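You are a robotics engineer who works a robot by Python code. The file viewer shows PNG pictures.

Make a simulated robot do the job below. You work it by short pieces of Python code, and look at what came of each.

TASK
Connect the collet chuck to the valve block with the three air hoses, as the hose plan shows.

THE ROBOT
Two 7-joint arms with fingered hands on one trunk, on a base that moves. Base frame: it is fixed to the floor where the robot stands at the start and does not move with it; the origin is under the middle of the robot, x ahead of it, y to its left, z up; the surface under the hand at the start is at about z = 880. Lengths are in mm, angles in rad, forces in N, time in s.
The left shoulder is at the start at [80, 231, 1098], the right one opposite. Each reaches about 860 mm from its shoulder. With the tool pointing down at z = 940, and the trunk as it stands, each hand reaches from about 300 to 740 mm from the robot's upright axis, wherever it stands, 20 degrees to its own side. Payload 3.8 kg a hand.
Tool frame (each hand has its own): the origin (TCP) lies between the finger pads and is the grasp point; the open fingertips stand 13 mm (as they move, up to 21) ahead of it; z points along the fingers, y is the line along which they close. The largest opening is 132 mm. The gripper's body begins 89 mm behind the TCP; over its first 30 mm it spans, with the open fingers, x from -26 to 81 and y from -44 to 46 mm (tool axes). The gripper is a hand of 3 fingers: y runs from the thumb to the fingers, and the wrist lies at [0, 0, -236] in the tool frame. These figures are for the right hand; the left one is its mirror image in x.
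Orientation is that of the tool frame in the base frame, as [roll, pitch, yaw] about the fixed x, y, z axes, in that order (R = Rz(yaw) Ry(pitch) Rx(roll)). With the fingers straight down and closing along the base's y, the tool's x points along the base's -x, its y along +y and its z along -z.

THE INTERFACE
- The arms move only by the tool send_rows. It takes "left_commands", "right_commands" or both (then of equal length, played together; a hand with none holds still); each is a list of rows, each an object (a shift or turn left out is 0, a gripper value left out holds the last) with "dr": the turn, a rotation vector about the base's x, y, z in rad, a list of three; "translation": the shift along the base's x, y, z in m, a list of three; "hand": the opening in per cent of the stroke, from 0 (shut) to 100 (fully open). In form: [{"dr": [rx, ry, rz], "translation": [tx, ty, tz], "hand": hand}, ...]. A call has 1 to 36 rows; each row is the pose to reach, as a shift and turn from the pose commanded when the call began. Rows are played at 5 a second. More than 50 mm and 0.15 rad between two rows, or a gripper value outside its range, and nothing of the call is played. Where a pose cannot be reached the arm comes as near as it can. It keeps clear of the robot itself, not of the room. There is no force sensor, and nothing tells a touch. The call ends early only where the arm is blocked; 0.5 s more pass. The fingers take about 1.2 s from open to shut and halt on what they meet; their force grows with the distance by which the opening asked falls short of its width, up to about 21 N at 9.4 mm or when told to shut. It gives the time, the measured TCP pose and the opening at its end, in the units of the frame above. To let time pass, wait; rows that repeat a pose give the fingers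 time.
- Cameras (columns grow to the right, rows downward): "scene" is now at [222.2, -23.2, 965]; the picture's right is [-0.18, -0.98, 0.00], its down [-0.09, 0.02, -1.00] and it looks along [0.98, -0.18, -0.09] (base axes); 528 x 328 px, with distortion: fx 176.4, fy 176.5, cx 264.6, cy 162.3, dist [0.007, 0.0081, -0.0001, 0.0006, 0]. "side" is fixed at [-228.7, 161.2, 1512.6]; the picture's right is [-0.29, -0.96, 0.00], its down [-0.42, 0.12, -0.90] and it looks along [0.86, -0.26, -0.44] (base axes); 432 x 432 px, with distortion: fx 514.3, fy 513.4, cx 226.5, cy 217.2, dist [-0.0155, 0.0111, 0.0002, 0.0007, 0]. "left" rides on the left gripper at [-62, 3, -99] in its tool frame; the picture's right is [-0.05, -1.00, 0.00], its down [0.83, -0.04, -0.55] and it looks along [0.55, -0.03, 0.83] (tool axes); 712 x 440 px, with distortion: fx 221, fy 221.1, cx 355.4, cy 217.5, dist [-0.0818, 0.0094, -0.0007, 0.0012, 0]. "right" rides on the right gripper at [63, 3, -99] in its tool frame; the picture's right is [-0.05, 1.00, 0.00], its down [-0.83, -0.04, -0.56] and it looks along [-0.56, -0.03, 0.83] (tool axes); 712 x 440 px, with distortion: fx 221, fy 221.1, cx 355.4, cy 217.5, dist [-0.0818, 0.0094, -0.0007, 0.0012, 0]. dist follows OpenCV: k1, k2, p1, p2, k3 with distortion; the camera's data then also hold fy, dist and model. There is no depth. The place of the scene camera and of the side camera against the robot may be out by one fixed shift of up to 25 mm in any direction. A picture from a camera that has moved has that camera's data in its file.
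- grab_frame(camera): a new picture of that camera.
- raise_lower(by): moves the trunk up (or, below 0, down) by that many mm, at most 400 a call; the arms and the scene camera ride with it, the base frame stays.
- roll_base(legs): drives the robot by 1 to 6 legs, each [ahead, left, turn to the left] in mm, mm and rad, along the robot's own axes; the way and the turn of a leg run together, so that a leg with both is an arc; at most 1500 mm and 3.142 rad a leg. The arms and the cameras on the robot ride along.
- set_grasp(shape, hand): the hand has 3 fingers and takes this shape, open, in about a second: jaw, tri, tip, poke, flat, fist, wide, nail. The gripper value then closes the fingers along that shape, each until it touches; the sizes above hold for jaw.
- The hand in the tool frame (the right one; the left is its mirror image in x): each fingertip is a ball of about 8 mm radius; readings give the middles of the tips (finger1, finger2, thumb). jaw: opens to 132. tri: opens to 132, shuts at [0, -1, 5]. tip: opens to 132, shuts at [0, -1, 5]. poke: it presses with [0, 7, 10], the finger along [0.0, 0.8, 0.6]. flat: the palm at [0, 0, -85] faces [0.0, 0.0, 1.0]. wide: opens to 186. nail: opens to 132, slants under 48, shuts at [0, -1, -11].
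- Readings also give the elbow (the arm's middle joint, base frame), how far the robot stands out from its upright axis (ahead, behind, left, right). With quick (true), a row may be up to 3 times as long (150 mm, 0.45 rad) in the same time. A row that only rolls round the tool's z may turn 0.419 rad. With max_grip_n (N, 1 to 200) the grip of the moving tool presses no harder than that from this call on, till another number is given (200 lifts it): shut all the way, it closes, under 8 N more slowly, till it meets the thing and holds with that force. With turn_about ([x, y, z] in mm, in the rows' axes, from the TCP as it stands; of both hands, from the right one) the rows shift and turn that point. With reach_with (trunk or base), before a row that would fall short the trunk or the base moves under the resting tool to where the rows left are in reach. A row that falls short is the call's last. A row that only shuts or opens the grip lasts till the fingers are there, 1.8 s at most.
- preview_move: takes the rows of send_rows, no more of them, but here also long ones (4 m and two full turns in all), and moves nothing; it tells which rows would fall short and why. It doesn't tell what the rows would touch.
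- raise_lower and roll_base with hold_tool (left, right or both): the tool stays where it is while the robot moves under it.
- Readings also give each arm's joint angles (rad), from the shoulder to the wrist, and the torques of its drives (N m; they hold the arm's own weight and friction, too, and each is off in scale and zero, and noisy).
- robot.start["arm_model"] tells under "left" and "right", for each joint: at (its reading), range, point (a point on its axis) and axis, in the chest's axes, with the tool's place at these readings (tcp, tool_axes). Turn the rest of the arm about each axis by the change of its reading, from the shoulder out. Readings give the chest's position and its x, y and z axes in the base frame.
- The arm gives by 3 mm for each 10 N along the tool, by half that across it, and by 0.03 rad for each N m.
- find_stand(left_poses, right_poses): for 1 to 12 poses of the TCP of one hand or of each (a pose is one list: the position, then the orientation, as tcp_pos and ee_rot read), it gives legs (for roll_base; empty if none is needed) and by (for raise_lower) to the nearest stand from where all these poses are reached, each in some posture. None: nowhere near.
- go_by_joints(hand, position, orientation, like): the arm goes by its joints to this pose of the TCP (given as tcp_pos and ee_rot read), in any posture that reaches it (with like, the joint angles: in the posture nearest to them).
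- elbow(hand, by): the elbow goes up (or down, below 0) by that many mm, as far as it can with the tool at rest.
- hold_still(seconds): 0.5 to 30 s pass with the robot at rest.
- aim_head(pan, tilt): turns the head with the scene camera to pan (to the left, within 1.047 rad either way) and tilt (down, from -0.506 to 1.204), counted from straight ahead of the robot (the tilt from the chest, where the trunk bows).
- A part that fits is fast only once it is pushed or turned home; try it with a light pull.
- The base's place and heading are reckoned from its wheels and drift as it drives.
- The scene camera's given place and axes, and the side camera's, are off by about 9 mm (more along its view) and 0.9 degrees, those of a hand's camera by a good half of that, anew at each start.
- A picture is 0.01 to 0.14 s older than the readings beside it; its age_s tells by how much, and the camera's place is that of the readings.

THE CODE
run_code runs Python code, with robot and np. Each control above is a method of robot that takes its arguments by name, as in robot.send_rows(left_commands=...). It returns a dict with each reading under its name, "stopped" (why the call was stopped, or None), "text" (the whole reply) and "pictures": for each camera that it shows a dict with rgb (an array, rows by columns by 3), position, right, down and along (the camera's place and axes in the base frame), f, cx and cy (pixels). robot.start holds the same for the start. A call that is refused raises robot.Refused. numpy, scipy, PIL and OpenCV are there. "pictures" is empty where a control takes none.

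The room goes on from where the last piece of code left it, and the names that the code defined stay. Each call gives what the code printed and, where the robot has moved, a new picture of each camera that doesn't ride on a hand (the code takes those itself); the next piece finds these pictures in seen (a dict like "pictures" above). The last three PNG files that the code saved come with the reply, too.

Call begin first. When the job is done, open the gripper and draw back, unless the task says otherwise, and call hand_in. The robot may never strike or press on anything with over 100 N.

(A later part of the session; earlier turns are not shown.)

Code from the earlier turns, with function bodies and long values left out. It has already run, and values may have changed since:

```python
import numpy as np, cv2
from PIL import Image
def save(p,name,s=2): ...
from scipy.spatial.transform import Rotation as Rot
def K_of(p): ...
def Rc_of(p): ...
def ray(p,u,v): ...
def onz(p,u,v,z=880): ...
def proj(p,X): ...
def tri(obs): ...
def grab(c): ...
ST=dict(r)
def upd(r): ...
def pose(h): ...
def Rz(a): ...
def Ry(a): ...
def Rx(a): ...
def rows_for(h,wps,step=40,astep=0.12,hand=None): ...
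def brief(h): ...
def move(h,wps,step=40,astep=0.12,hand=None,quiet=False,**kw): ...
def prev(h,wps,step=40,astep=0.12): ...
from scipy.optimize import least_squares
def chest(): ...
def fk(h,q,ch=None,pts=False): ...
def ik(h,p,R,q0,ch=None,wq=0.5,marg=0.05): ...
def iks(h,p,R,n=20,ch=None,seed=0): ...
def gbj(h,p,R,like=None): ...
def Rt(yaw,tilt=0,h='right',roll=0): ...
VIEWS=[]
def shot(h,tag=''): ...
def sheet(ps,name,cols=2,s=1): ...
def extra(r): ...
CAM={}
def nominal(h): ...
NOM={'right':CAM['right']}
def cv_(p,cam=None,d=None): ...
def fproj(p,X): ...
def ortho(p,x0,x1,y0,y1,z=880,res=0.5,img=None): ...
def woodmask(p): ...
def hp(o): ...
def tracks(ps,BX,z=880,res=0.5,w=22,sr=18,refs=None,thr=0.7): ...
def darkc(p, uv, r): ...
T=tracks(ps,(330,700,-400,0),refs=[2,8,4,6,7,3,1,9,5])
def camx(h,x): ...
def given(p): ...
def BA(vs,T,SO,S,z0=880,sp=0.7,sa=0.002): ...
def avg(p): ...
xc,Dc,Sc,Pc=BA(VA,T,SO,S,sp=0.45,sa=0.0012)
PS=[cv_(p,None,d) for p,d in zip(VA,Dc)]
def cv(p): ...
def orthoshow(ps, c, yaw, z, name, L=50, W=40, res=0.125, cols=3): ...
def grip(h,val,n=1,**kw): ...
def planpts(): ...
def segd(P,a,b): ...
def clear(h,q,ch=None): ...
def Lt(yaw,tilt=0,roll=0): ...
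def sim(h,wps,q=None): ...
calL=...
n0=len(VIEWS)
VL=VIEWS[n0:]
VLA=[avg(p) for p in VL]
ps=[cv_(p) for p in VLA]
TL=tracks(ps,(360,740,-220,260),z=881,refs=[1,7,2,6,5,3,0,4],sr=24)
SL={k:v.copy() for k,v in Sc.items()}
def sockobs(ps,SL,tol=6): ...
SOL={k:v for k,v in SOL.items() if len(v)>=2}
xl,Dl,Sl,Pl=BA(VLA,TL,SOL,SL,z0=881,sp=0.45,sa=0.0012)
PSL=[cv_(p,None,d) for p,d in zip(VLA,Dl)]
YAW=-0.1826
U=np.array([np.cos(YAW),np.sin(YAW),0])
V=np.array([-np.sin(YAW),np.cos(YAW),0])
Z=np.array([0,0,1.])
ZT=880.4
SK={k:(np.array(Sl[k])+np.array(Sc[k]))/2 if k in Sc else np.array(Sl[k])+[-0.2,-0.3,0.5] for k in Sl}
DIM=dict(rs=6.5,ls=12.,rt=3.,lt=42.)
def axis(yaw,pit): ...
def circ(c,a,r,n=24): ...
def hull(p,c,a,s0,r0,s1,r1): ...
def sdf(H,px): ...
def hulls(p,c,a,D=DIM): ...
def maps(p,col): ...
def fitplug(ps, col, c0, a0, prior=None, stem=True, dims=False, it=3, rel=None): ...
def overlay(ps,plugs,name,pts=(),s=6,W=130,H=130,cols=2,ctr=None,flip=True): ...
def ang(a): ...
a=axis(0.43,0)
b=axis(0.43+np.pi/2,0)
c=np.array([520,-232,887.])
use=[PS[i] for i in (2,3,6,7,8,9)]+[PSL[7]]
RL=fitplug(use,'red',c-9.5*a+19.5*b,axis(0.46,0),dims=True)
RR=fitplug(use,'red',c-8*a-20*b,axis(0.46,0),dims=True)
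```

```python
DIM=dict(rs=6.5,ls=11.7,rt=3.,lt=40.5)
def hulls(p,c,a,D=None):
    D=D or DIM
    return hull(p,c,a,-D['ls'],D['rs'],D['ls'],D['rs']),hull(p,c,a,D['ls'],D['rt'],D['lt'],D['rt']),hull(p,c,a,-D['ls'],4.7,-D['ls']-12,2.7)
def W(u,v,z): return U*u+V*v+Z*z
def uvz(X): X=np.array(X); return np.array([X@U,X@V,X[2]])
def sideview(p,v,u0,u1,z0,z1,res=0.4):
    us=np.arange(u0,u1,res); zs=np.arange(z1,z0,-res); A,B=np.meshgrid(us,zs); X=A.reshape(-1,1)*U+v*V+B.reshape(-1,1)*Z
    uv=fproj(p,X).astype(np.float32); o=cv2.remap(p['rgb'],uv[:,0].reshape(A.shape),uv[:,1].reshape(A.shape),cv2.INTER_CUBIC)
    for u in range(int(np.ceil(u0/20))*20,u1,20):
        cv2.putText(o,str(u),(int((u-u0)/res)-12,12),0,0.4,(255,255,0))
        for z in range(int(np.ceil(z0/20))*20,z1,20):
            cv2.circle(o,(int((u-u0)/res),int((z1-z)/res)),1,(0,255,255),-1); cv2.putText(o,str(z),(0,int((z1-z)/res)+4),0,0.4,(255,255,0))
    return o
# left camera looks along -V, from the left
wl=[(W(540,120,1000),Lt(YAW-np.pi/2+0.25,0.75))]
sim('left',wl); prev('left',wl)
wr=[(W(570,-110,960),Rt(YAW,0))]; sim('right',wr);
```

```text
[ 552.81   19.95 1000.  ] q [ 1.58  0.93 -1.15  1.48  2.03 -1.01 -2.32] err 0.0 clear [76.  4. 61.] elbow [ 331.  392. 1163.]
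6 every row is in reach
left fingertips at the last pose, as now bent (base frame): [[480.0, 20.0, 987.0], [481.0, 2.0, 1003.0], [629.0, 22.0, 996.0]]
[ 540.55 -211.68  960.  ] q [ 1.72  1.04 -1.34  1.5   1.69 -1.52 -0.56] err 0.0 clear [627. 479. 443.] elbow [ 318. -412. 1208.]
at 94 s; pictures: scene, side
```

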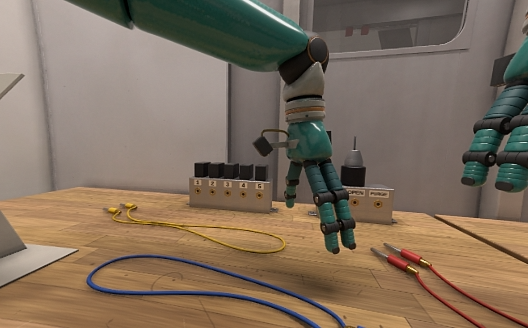

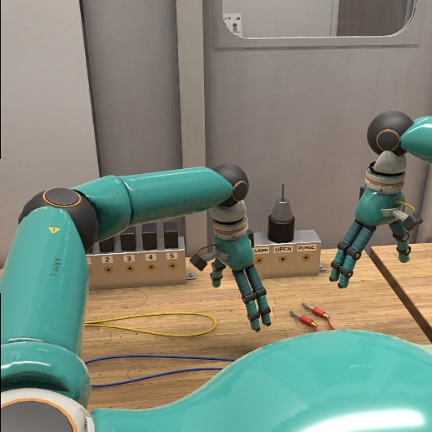

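```python
for wl in ([(W(580,20,950),Lt(YAW-1.15,0.55))],[(W(600,10,940),Lt(YAW-1.0,0.6))]):
    sim('left',wl); prev('left',wl)
```

```text
[573.99 -85.65 950.  ] q [ 1.75  0.58 -1.36  1.26  1.8  -0.97 -1.93] err 0.0 clear [ 58.  64. 200.] elbow [ 369.  275. 1175.]
4 every row is in reach
left fingertips at the last pose, as now bent (base frame): [[501.0, -96.0, 938.0], [506.0, -116.0, 950.0], [648.0, -71.0, 946.0]]
[591.84 -99.12 940.  ] q [ 1.75  0.56 -1.4   1.25  1.71 -0.85 -1.74] err 0.0 clear [ 59.  67. 210.] elbow [ 370.  267. 1171.]
5 every row is in reach
left fingertips at the last pose, as now bent (base frame): [[522.0, -121.0, 928.0], [529.0, -140.0, 941.0], [663.0, -74.0, 936.0]]
at 94 s; pictures: scene, side
```

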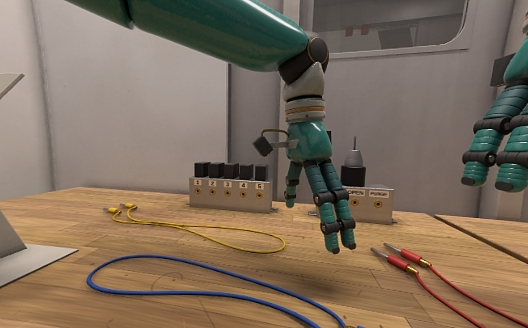

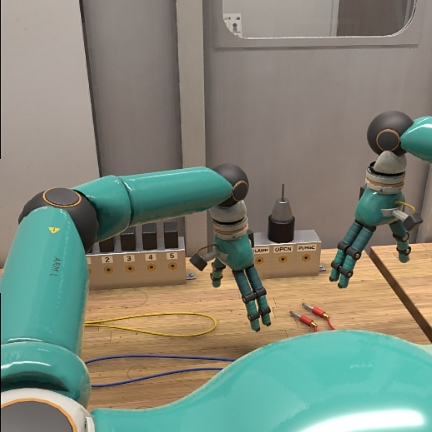

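```python
OBS_C=(W(580,20,950),Lt(YAW-1.15,0.55))
move('left',[OBS_C]); print(clear('left',ST['left_joint angles']))
grip('right',19)
move('right',[(W(600,-125,960),Rt(YAW,0))])
upd(robot.hold_still(seconds=0.5))
pl=cv(shot('left')); pr=cv(shot('right'))
Image.fromarray(sideview(pl,-115,500,800,870,1200,0.3)).save('a.png'); save(pl,'b.png')
```

```text
left t 95.3 pos [577.1, -87.8, 947.3] rot [-3.142, -0.548, -1.332] gap 132.0 
  q [1.754, 0.571, -1.37, 1.243, 1.799, -0.962, -1.934] elbow [370.0, 273.0, 1172.0] chest [3.4, -1.6, 1160.7]
[ 59.  66. 204.]
gap 25.4 [[12.0, 20.0, 4.5], [-12.1, 19.8, 4.8], [-0.3, -21.8, 4.1]]
right t 99.5 pos [567.7, -228.2, 962.1] rot [3.14, 0.001, 2.959] gap 25.2 
  q [1.695, 1.007, -1.307, 1.361, 1.672, -1.55, -0.665] elbow [324.3, -404.2, 1199.6] chest [3.6, -1.4, 1160.7]
at 100 s; pictures: scene, side, a.png, b.png
```

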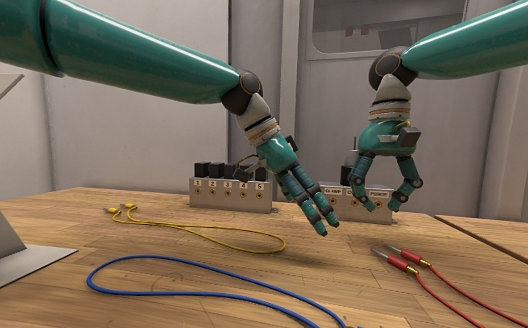

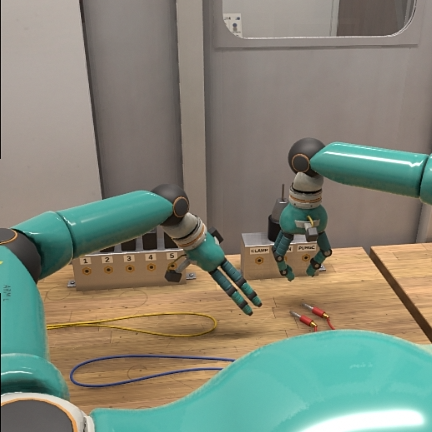

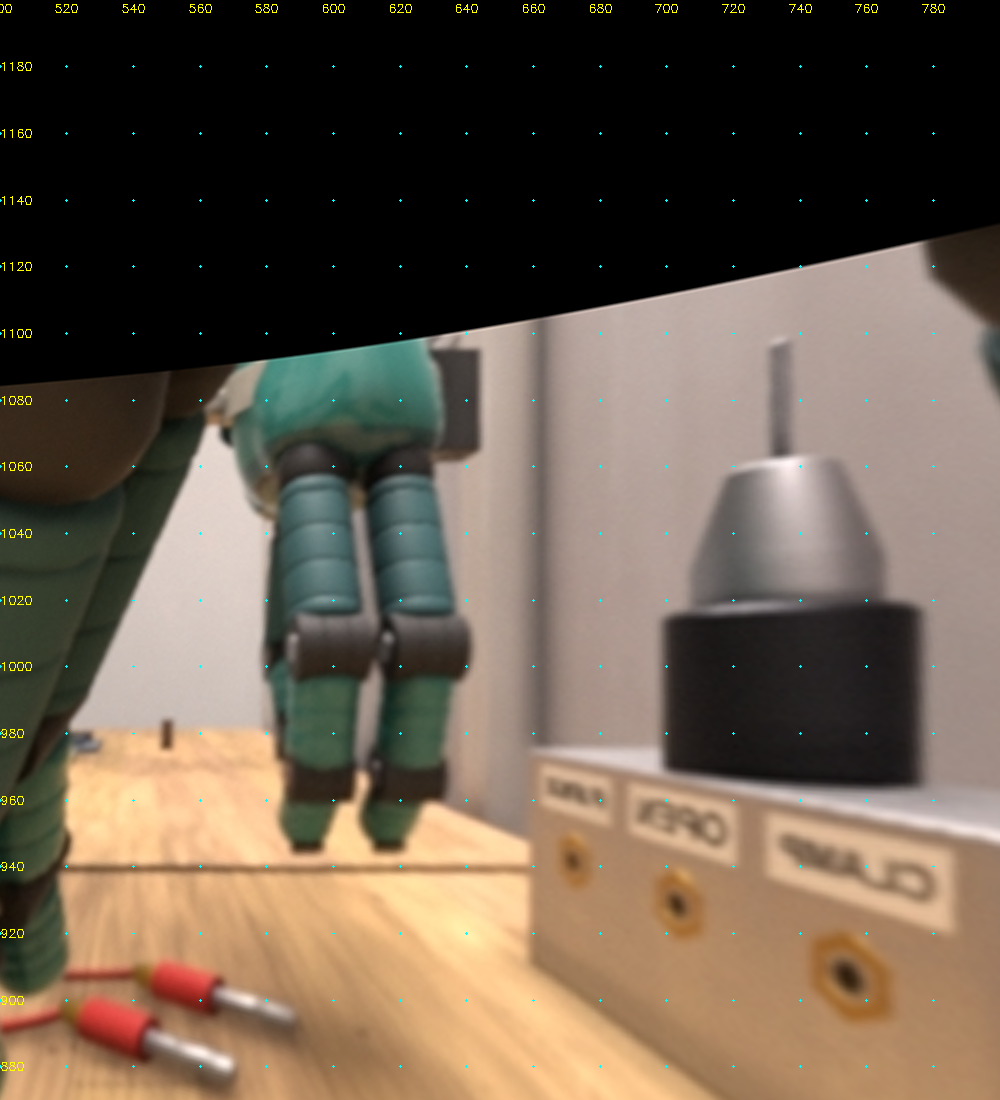

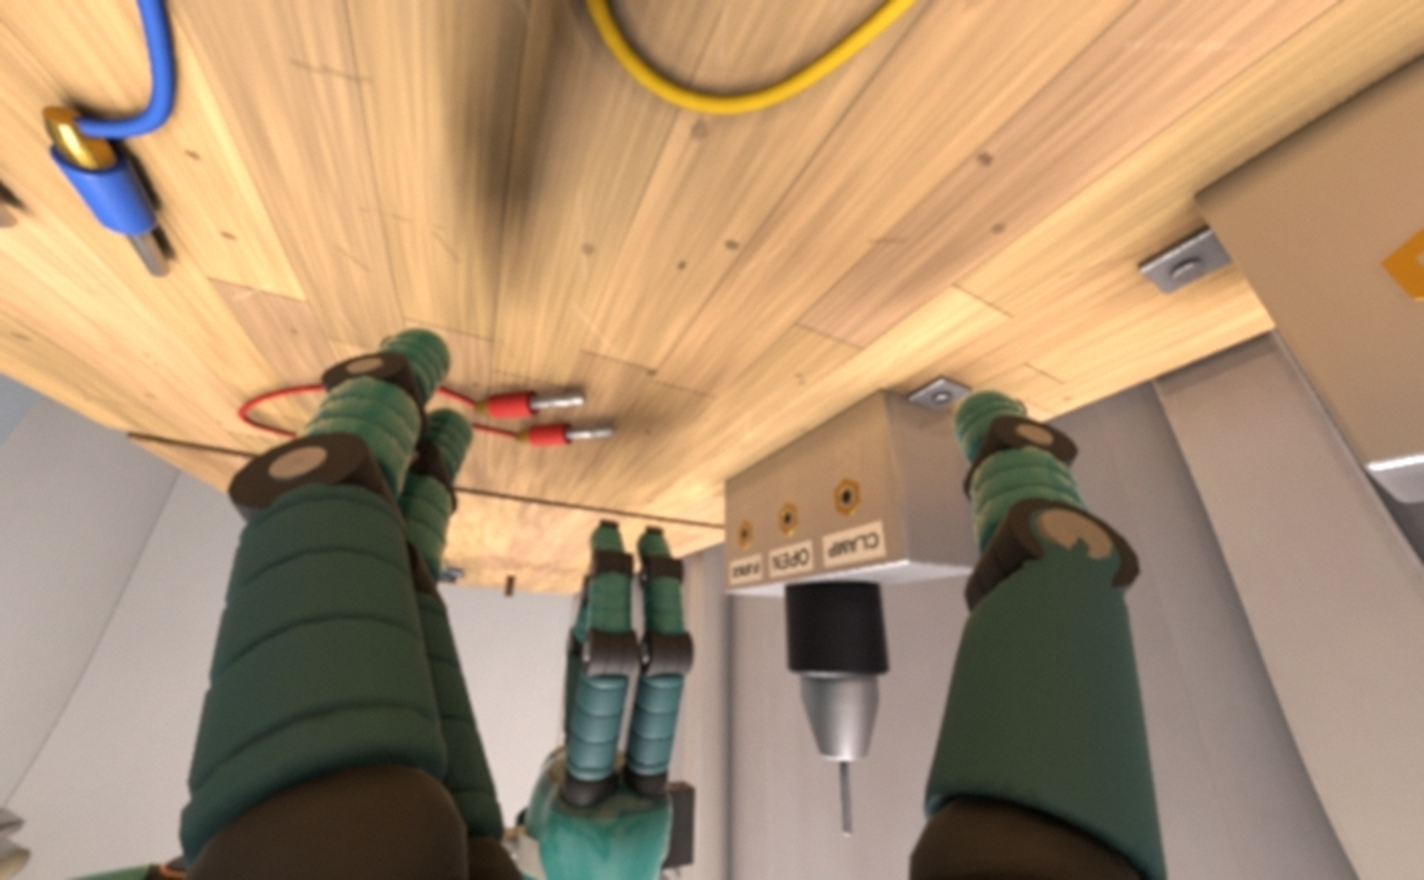

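```python
def meas(h):
    p=avg(shot(h)); return p
def err(h,p,R):
    p0,R0_=pose(h); return np.array(p)-p0,Rot.from_matrix(R@R0_.T).as_rotvec()
def goto(h,p,R,tol=0.8,atol=0.006,n=2,step=30,astep=0.1,via=(),**kw):
    move(h,list(via)+[(p,R)],step=step,astep=astep,quiet=True,**kw)
    for i in range(n+1):
        upd(robot.hold_still(seconds=0.5)); e,ea=err(h,p,R)
        if i==n or (np.linalg.norm(e)<tol*1.5 and np.linalg.norm(ea)<atol): break
        move(h,[(p,R)],quiet=True)
    print(h,'at',uvz(pose(h)[0]),'err',e,(ea*1000).round(),'t',ST['time_s'])
RL=fitplug(use,'red',RL[0],RL[1]); RR=fitplug(use,'red',RR[0],RR[1]); print(RL[0],np.degrees(ang(RL[1])),RR[0],np.degrees(ang(RR[1])))
gy=ang(RR[1])[0]; G=RR[0]-1.5*axis(gy,0); G[2]=894.8
goto('right',G+[0,0,22],Rt(gy),via=[(G+[0,0,60],Rt(gy))])
pl=cv(shot('left')); pr=cv(shot('right'))
c,a=fitplug([pl,pr],'red',*RR); print(c,np.degrees(ang(a)))
overlay([pr,pl],[RL,RR],'a.png',ctr=RR[0]+[0,0,10],W=160,H=160,s=5)
```

```text
[ 502.92 -218.89  887.56] [27.91  1.46] [ 520.5  -253.7   887.23] [27.78  1.68]
right at [ 556.12 -154.08  915.6 ] err [ 0.28 -1.9   1.2 ] [ 5. -5. -3.] t 104.8
[ 520.   -253.22  886.84] [26.77  2.15]
at 105 s; pictures: scene, side, a.png
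```

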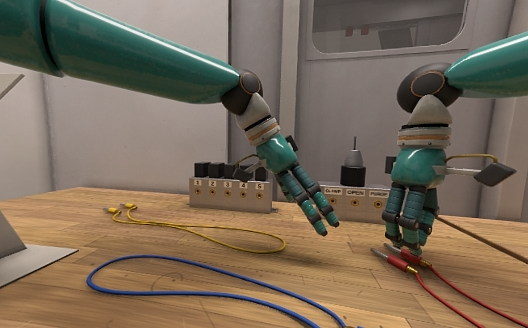

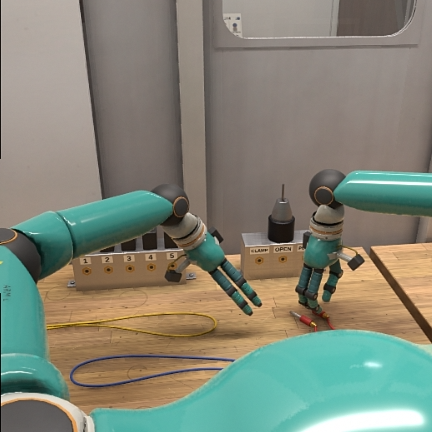

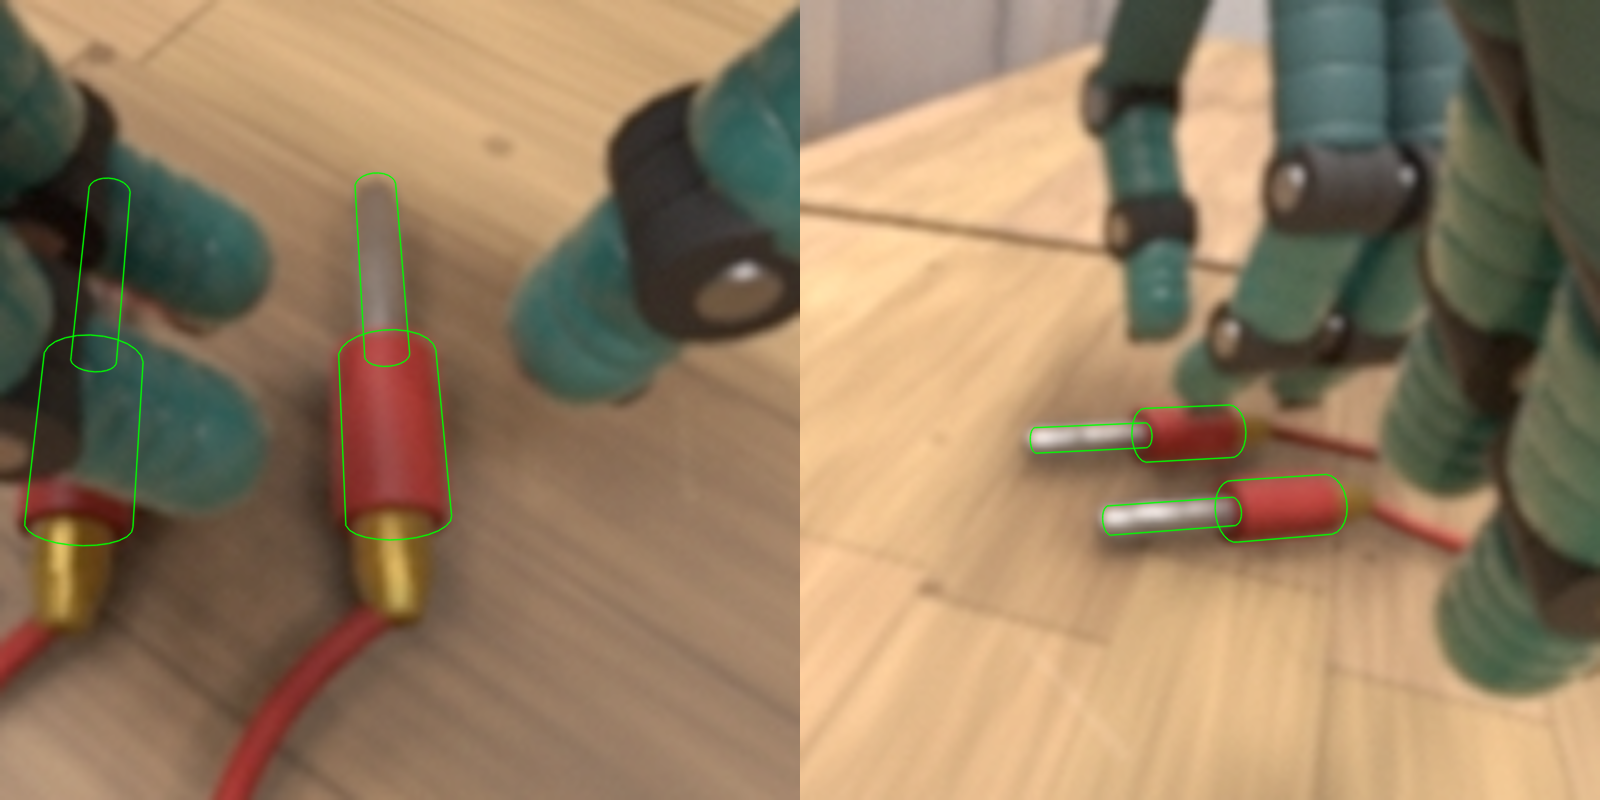

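```python
LM=[]; WW=22
def patch(p,X,n,img=None,res=0.5): return ortho(p,X[0]-n*res-res/2,X[0]+n*res,X[1]-n*res-res/2,X[1]+n*res,z=X[2],res=res,img=img)
def scale_at(p,X):
    uv=fproj(p,np.array([X,X+[1,0,0],X+[0,1,0]])); return np.linalg.svd(uv[1:]-uv[0])[1][1]
def addlm(ps,T,P):
    for t,X in zip(T,P):
        best=max(t,key=lambda o:scale_at(ps[o[0]],X)); p=ps[best[0]]
        if np.linalg.norm(fproj(p,X)[0]-best[1])>0.7: continue
        LM.append((np.array([X[0],X[1],ZT]),hp(patch(p,X,WW+14))[14:-14,14:-14].copy()))
addlm(PS,T,Pc); addlm(PSL,TL,Pl); print(len(LM),LM[0][1].shape)
OFF={'t':np.zeros(3),'a':0.}   # world = Rz(a) base + t (odometry drift)
def locate(p,sr=10,socks=True,sp=0.6,sa=0.0015,verbose=False,skip=()):
    q=cv(p) if 'loc' not in p else dict(p); wm=woodmask(p); Xs=[];UV=[];Wt=[]
    for X,tp in LM:
        uv=fproj(q,X)[0]
        if not(10<uv[0]<702 and 10<uv[1]<430) or scale_at(q,X)<0.35: continue
        if patch(q,X,WW,img=wm).min()<128: continue
        H=hp(patch(q,X,WW+sr+8))[8:-8,8:-8]; s=cv2.matchTemplate(H,tp,cv2.TM_CCOEFF_NORMED); _,mx,_,l=cv2.minMaxLoc(s)
        if mx<0.72 or not(0<l[0]<2*sr and 0<l[1]<2*sr): continue
        i0,j0=l[1],l[0]
        dx=.5*(s[i0,j0-1]-s[i0,j0+1])/(s[i0,j0-1]-2*mx+s[i0,j0+1]); dy=.5*(s[i0-1,j0]-s[i0+1,j0])/(s[i0-1,j0]-2*mx+s[i0+1,j0])
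        Xs.append(X); UV.append(fproj(q,X-0.5*np.array([i0-sr+dy,j0-sr+dx,0]))[0]); Wt.append(1/0.45)
    nl=len(Xs); ns=[]
    if socks:
        for n,X in SK.items():
            uv=fproj(q,X)[0]; dd=(X-q['position'])@q['along']
            if n in skip or dd<=0 or uv[0]<0: continue
            c=darkc(p,uv,4*221/dd)
            if c is not None and np.linalg.norm(c-uv)<max(2.0,sr*0.3*221/dd): Xs.append(X);UV.append(c);Wt.append(1/0.25); ns.append(n)
    base=avg(p) if 'loc' not in p else p
    Xs=np.array(Xs).reshape(-1,3);UV=np.array(UV).reshape(-1,2);Wt=np.array(Wt)
    def f(d):
        r=[d/np.array([sp]*3+[sa]*3)]
        if len(Xs): e=((fproj(cv_(base,None,d),Xs)-UV)*Wt[:,None]).ravel(); r.append(np.sign(e)*np.sqrt(2*np.log1p(e*e/2)))
        return np.concatenate(r)
    s=least_squares(f,np.zeros(6),x_scale=[1,1,1,.005,.005,.005]); d=s.x
    o=cv_(base,None,d); o['tcp']=base['tcp']+d[:3]; o['R']=Rot.from_rotvec(d[3:]).as_matrix()@base['R']; o['loc']=d; o['nl']=(nl,ns)
    if verbose: print('  locate',p['h'],nl,ns,d[:3],(d[3:]*1000).round(1),'rms px %.2f'%(np.sqrt(np.median(((fproj(o,Xs)-UV)**2).sum(1))) if len(Xs) else -1))
    return o
def look(h,**k): return locate(shot(h),**k)
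def rel(h,d=(0,0,0),dr=(0,0,0),n=1,hold=0.5,**kw):
    rows=[{'translation':[float(x)*(i+1)/n/1000 for x in d],'dr':[float(x)*(i+1)/n for x in dr]} for i in range(n)]
    r=upd(robot.send_rows(**{h+'_commands':rows},**kw)); extra(r)
    if hold: upd(robot.hold_still(seconds=hold))
    return r
p0=look('right',verbose=True); cum=np.zeros(3)
for d in [(0,-1,0),(0,-1,0),(0,-1,0),(0,1,0),(0,1,0),(0,0,1),(0,0,1),(0,0,-1),(0,0,-1),(1,0,0),(1,0,0),(-1,0,0),(-1,0,0)]:
    rel('right',d); cum+=d; p=look('right'); print(cum,'vis',p['tcp']-p0['tcp'],'read',pose('right')[0]-p0['tcp'],(Rot.from_matrix(p['R']@p0['R'].T).as_rotvec()*1000).round(),p['nl'])
```

```text
152 (45, 45)
  locate right 61 ['CLAMP', 'OPEN'] [ 0.99  0.1  -0.17] [-1.1 -0.6 -0.3] rms px 0.21
[ 0. -1.  0.] vis [ 0.   -0.97  1.09] read [-0.12 -1.39  2.51] [-0.  0.  1.] (61, ['CLAMP', 'OPEN'])
[ 0. -2.  0.] vis [-1.02 -2.11  0.14] read [-0.72 -2.59  0.31] [-0.  0.  0.] (61, ['CLAMP', 'OPEN'])
[ 0. -3.  0.] vis [-0.99 -3.11  0.15] read [-0.82 -2.19  2.01] [-1.  0.  1.] (60, ['CLAMP', 'OPEN'])
[ 0. -2.  0.] vis [-1.01 -1.87  0.54] read [ 0.18 -2.19  1.41] [-0.  0.  1.] (61, ['CLAMP', 'OPEN'])
[ 0. -1.  0.] vis [-1.06 -0.89  1.57] read [-0.32 -1.39  1.71] [-0.  1.  0.] (61, ['CLAMP', 'OPEN'])
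[ 0. -1.  1.] vis [-1.02  0.21  2.57] read [-0.42  0.31  2.31] [0. 0. 1.] (61, ['CLAMP', 'OPEN'])
[ 0. -1.  2.] vis [-1.02 -0.82  3.55] read [-1.72  0.41  4.01] [0. 0. 0.] (61, ['CLAMP', 'OPEN'])
[ 0. -1.  1.] vis [ 0.04 -0.76  2.21] read [ 0.58 -0.09  2.41] [-0.  1.  1.] (60, ['CLAMP', 'OPEN'])
[ 0. -1.  0.] vis [-0.99 -0.89  0.82] read [-1.12 -0.29  0.91] [-0.  0.  0.] (61, ['CLAMP', 'OPEN'])
[ 1. -1.  0.] vis [-0.02 -1.96  0.83] read [ 0.08 -1.29  1.41] [-0.  0.  0.] (61, ['CLAMP', 'OPEN'])
[ 2. -1.  0.] vis [ 0.99 -1.85  0.82] read [ 0.98 -2.09  1.61] [-0.  0.  0.] (61, ['CLAMP', 'OPEN'])
[ 1. -1.  0.] vis [ 0.01 -1.93 -0.14] read [ 0.18 -2.19  0.71] [-1.  1.  0.] (61, ['CLAMP', 'OPEN'])
[ 0. -1.  0.] vis [ 0.04 -1.9  -0.1 ] read [ 0.18 -2.09  0.71] [-1.  1.  0.] (61, ['CLAMP', 'OPEN'])
at 118 s; pictures: scene, side
```

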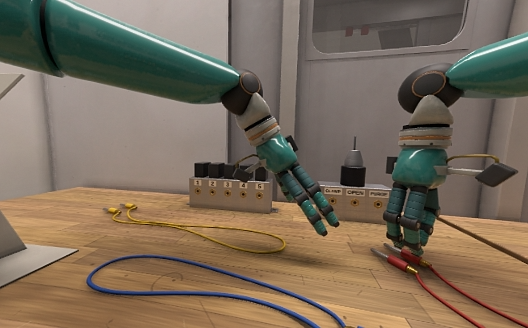

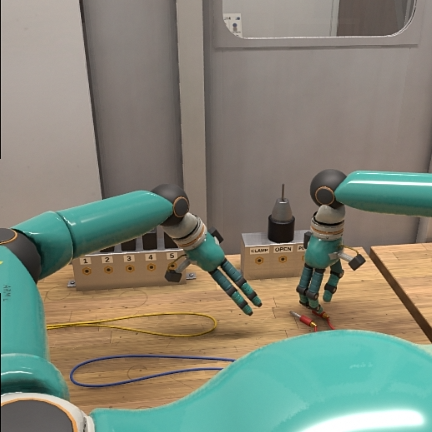

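```python
def servo(h,p,R,tol=1.0,atol=0.006,n=3,step=8,cur=None,gain=1.0,**k):
    cur=cur or look(h,**k)
    for i in range(n):
        e=np.array(p)-cur['tcp']; ea=Rot.from_matrix(R@cur['R'].T).as_rotvec()
        if np.abs(e).max()<tol and np.linalg.norm(ea)<atol: break
        g=1.0 if np.linalg.norm(e)>4 else gain
        rel(h,e*g,ea*g,n=max(1,int(np.ceil(max(np.linalg.norm(e)/step,np.linalg.norm(ea)/0.08))))); cur=look(h,**k)
    e=np.array(p)-cur['tcp']; ea=Rot.from_matrix(R@cur['R'].T).as_rotvec()
    print(h,'at uvz',uvz(cur['tcp']),'err',e,(ea*1000).round(),cur['nl'],'t',ST['time_s']); return cur
gy=np.radians(27.4); G=np.array([520.3,-253.5,0])-1.5*axis(gy,0); G[2]=895.0
pr=servo('right',G+[0,0,3],Rt(gy))
pr=servo('right',G,Rt(gy),cur=pr,n=1,tol=0.1)
pl=look('left',verbose=True)
def tips(p,h): return [p['tcp']+p['R']@np.array(t) for t in ST[h+'_fingertips']]
print(np.array(tips(pr,'right')))
overlay([pr,pl],[RR],'a.png',pts=tips(pr,'right'),ctr=RR[0]+[0,0,5],W=130,H=130,s=6)
```

```text
right at uvz [ 557.6  -155.9   897.75] err [-1.05  0.37  0.25] [-4. -3.  1.] (57, ['CLAMP', 'OPEN']) t 121.2
right at uvz [ 556.49 -155.    894.37] err [-0.13 -0.71  0.63] [-1. -0.  0.] (57, ['CLAMP', 'OPEN']) t 122.3
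  locate left 86 ['CLAMP', 'OPEN', 'PURGE'] [-0.89  0.99  0.68] [ 0.6 -0.3  0.3] rms px 0.28
[[ 498.33 -240.35  888.79]
 [ 520.73 -230.32  889.6 ]
 [ 529.39 -272.69  890.24]]
at 122 s; pictures: scene, side, a.png
```

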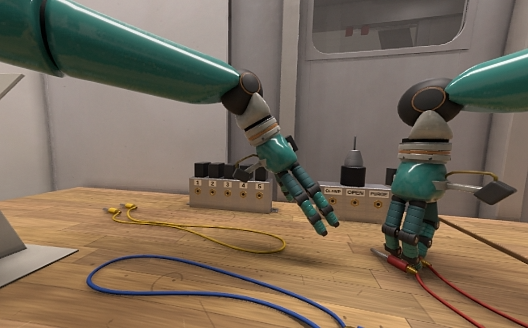

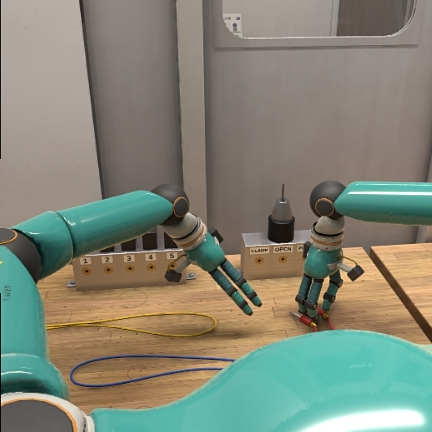

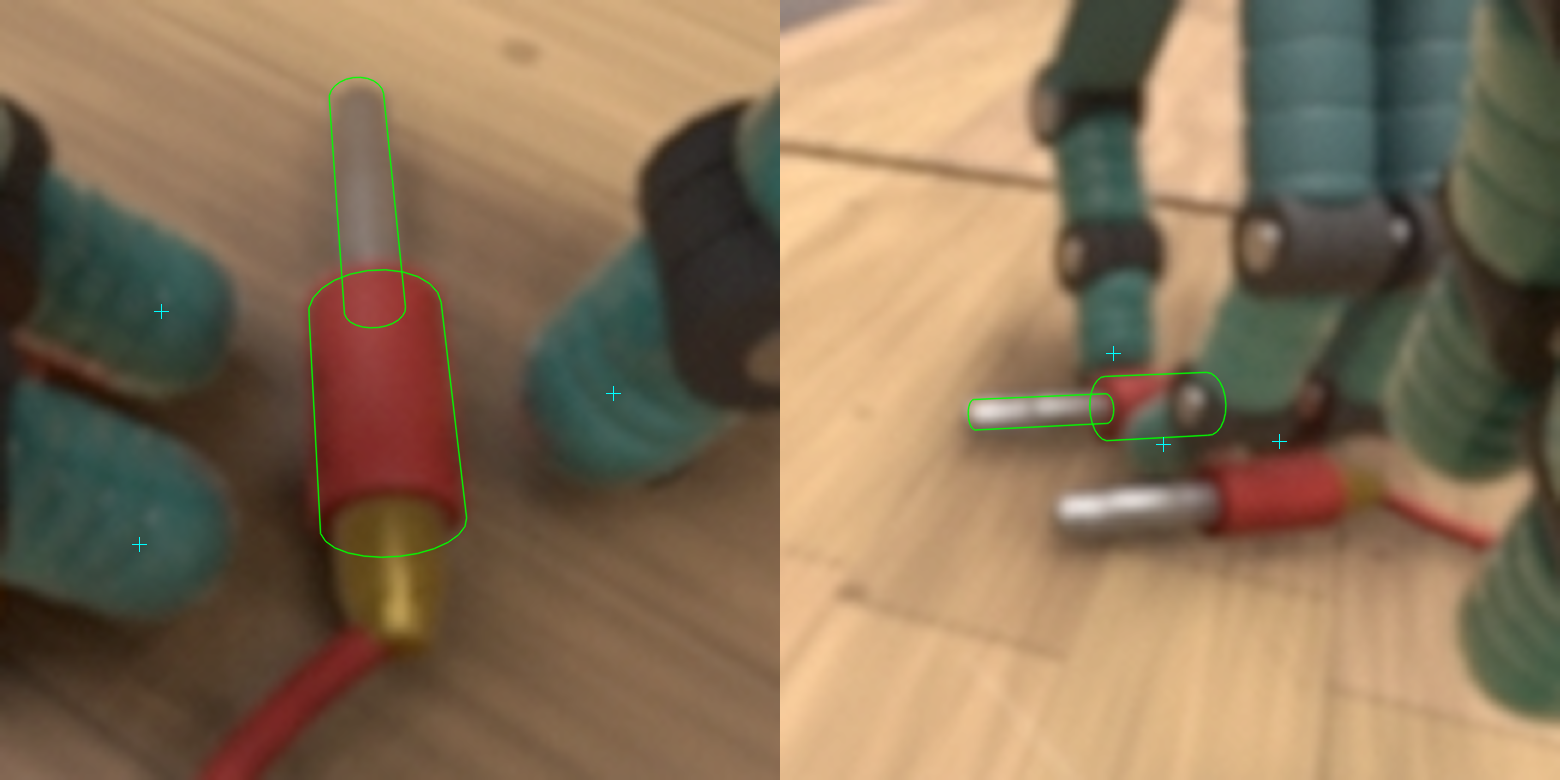

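```python
grip('right',0,max_grip_n=7); p1=look('right')
grip('right',0,n=2,max_grip_n=200); upd(robot.hold_still(seconds=0.5)); print(ST['right_finger_gap'],ST['right_fingertips'])
pr=look('right',verbose=True); pl=look('left')
c,a=fitplug([pr,pl],'red',*RR); print(c,np.degrees(ang(a)))
overlay([p1,pr,pl],[(c,a)],'a.png',pts=tips(pr,'right'),ctr=RR[0]+[0,0,5],W=100,H=130,s=5,cols=3)
```

```text
gap 9.9 [[12.3, 13.5, 5.1], [-12.4, 11.7, 4.9], [-0.6, -13.5, 4.2]]
gap 9.1 [[12.0, 12.0, 5.2], [-12.0, 10.9, 5.3], [0.6, -11.5, 3.1]]
9.0 [[12.0, 12.0, 5.2], [-12.0, 10.9, 5.3], [0.6, -11.5, 3.1]]
  locate right 51 ['CLAMP', 'OPEN'] [ 1.03  0.45 -0.35] [-1.   0.4  0.5] rms px 0.23
[ 513.1  -255.38  900.81] [ 23.45 -21.55]
at 125 s; pictures: scene, side, a.png
```

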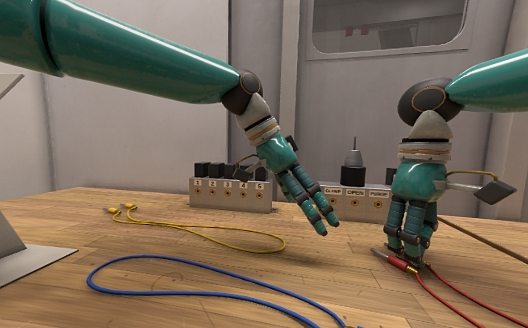

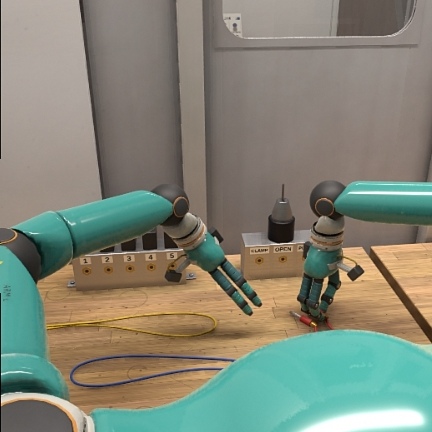

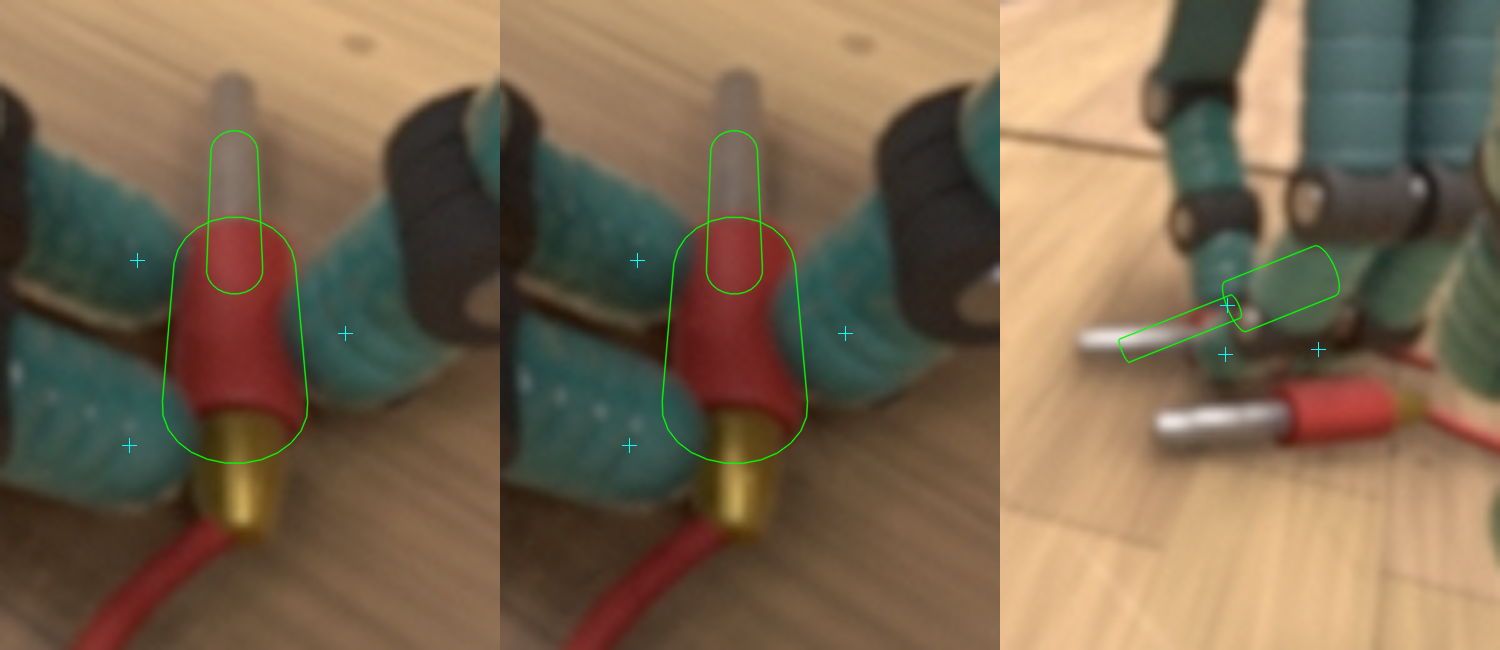

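```python
rel('right',(0,0,32),n=4); print(ST['right_finger_gap'],ST['right_fingertips'])
pr1=look('right')
move('right',[(W(600,-110,938),Rt(YAW))],step=15,astep=0.08); upd(robot.hold_still(seconds=0.5))
pr=look('right',verbose=True); pl=look('left',verbose=True)
PH=(np.array([-1.5,0,7.5]),np.array([-1.,0,0]))
def held(p,PH): return p['tcp']+p['R']@PH[0],p['R']@PH[1]
overlay([pr,pl],[held(pr,PH)],'a.png',W=110,H=130,s=7); save(pl,'b.png')
```

```text
9.0 [[12.0, 12.0, 5.2], [-12.0, 10.9, 5.3], [0.6, -11.5, 3.1]]
right t 128.9 pos [571.5, -218.0, 939.6] rot [-3.137, 0.0, 2.961] gap 9.0 
  q [1.679, 0.967, -1.323, 1.344, 1.649, -1.518, -0.653] elbow [329.8, -392.9, 1189.5] chest [5.0, -0.3, 1158.9]
  locate right 51 ['OPEN', 'PURGE'] [-0.38  0.45  0.  ] [-0.9 -0.2 -1.6] rms px 0.27
  locate left 86 ['CLAMP', 'OPEN', 'PURGE'] [-0.89  1.02  0.69] [ 1.  -0.4 -0.6] rms px 0.29
at 129 s; pictures: scene, side, a.png, b.png
```

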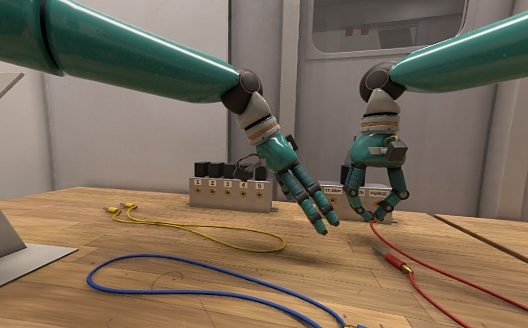

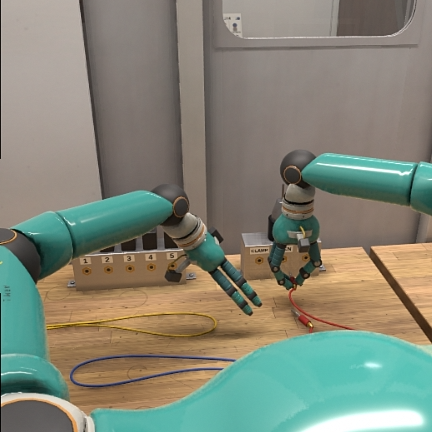

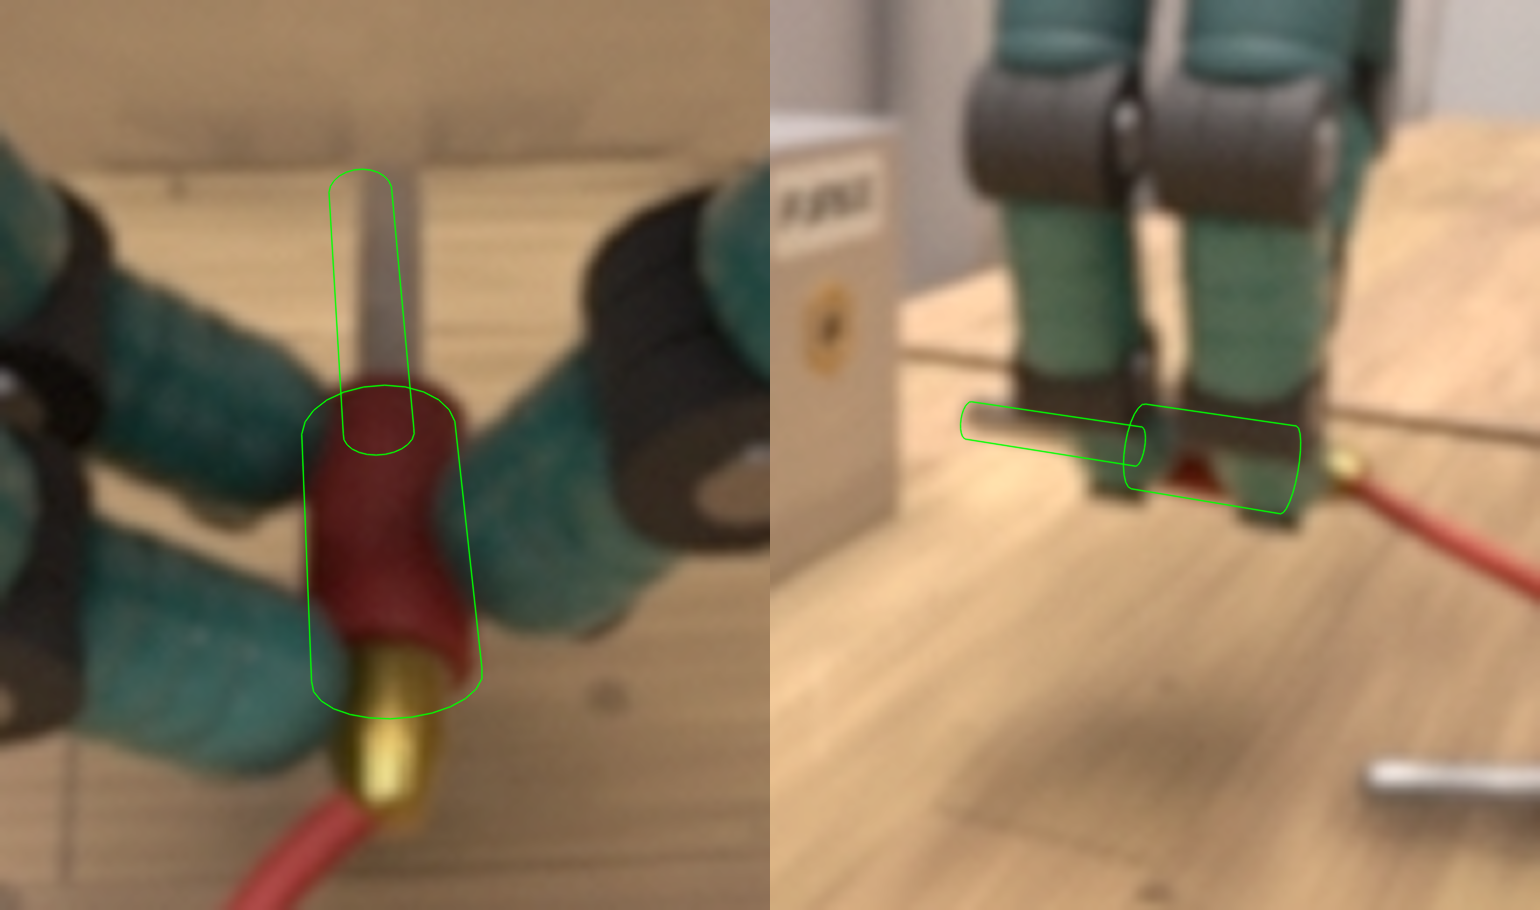

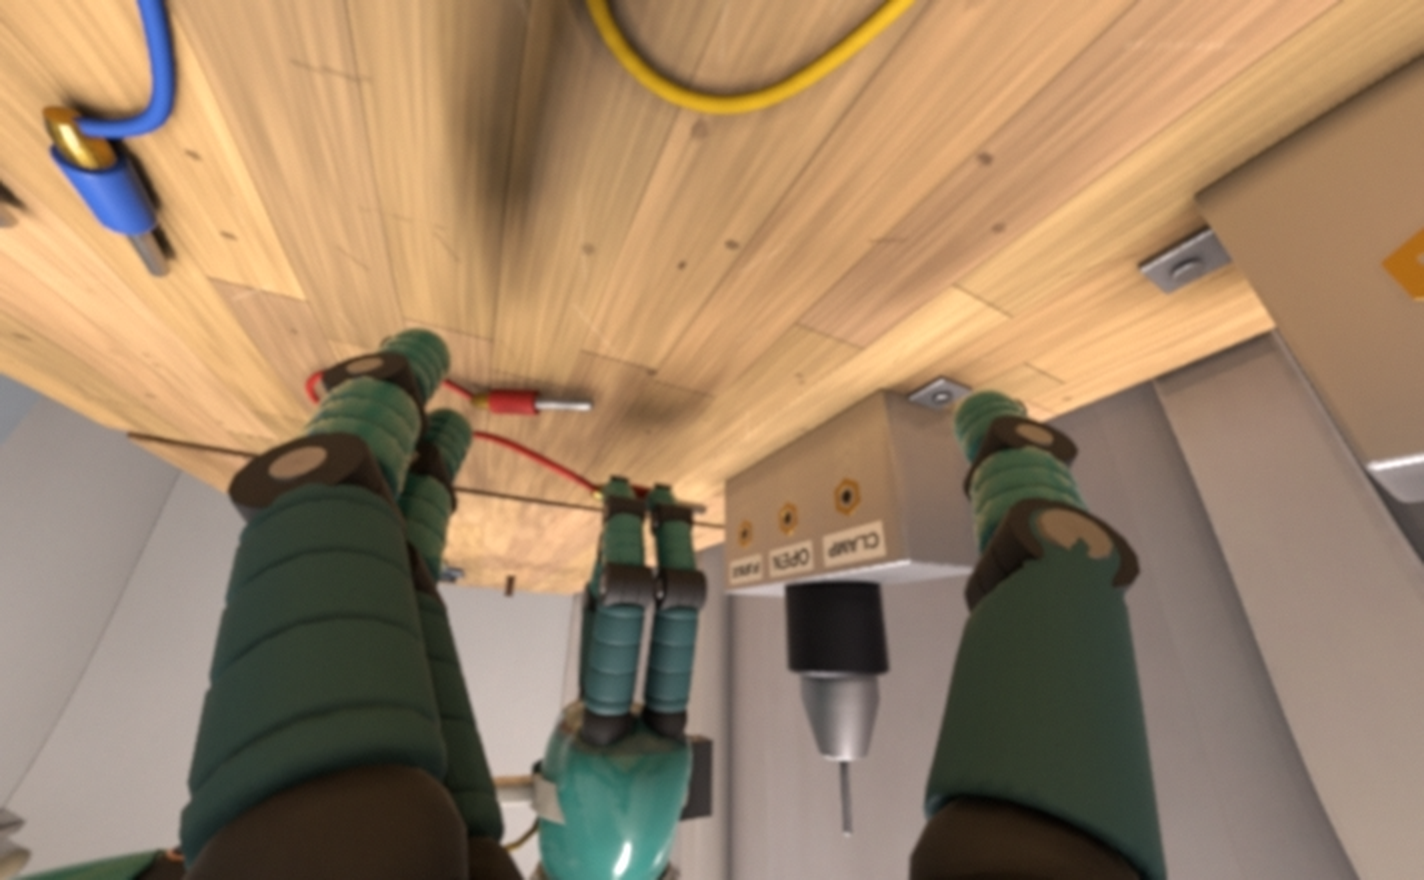

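```python
def intool(p,pt):
    q=dict(p); R=pt['R']; q['position']=R.T@(p['position']-pt['tcp'])
    for k in('right','down','along'): q[k]=R.T@p[k]
    # flip to a frame with z up and x along the stem
    F=np.diag([-1.,1,-1]) if pt['h']=='right' else np.diag([1.,-1,-1])
    for k in('position','right','down','along'): q[k]=F@q[k]
    return q
def Fh(h): return np.diag([-1.,1,-1]) if h=='right' else np.diag([1.,-1,-1])
def heldF(p,PF): F=Fh(p['h']); return p['tcp']+p['R']@F@PF[0],p['R']@F@PF[1]
def maps(p,col):
    f=cv2.GaussianBlur(p['rgb'].astype(np.float32),(0,0),0.5)+4; R,G,B=f[...,0],f[...,1],f[...,2]
    if col=='red': sl=np.clip((0.66-G/R)/0.34,0,1)
    elif col=='blue': sl=np.clip((B/(R+B)-0.42)/0.27,0,1)
    else: sl=np.clip((0.50-B/G*0.72)/0.26,0,1)
    st=np.clip((B/R-0.60)/0.2,0,1)
    occ=(((G/R>1.03)&(B/G<1.15))|((f.max(2)<62)&(f.max(2)-f.min(2)<22))).astype(np.uint8)
    occ=cv2.morphologyEx(occ,cv2.MORPH_OPEN,np.ones((3,3),np.uint8))
    return sl,st,cv2.dilate(occ,cv2.getStructuringElement(cv2.MORPH_ELLIPSE,(7,7)))>0
PV=[]
for tgt,R in [(W(570,-85,935),Rt(YAW+0.65)),(W(570,-85,975),Rt(YAW+0.5))]:
    move('right',[(tgt,R)],step=15,astep=0.08,quiet=True); upd(robot.hold_still(seconds=0.5))
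    pr=look('right',verbose=True); pl=look('left'); PV+=[intool(pr,pr),intool(pl,pr)]
PF=fitplug(PV,'red',[2,0,-7.5],axis(-0.06,0.0)); print(PF[0],np.degrees(ang(PF[1])))
overlay(PV,[PF],'a.png',W=110,H=110,s=7)
```

```text
locate right 42 ['CLAMP', 'PURGE'] [-0.21  0.21 -1.01] [-0.7 -0.8 -1.5] rms px 0.21
  locate right 30 ['CLAMP'] [-0.81  0.22 -0.32] [ 0.4  0.4 -0.7] rms px 0.22
[ 0.37  0.13 -5.31] [-4.36 -1.08]
at 134 s; pictures: scene, side, a.png
```

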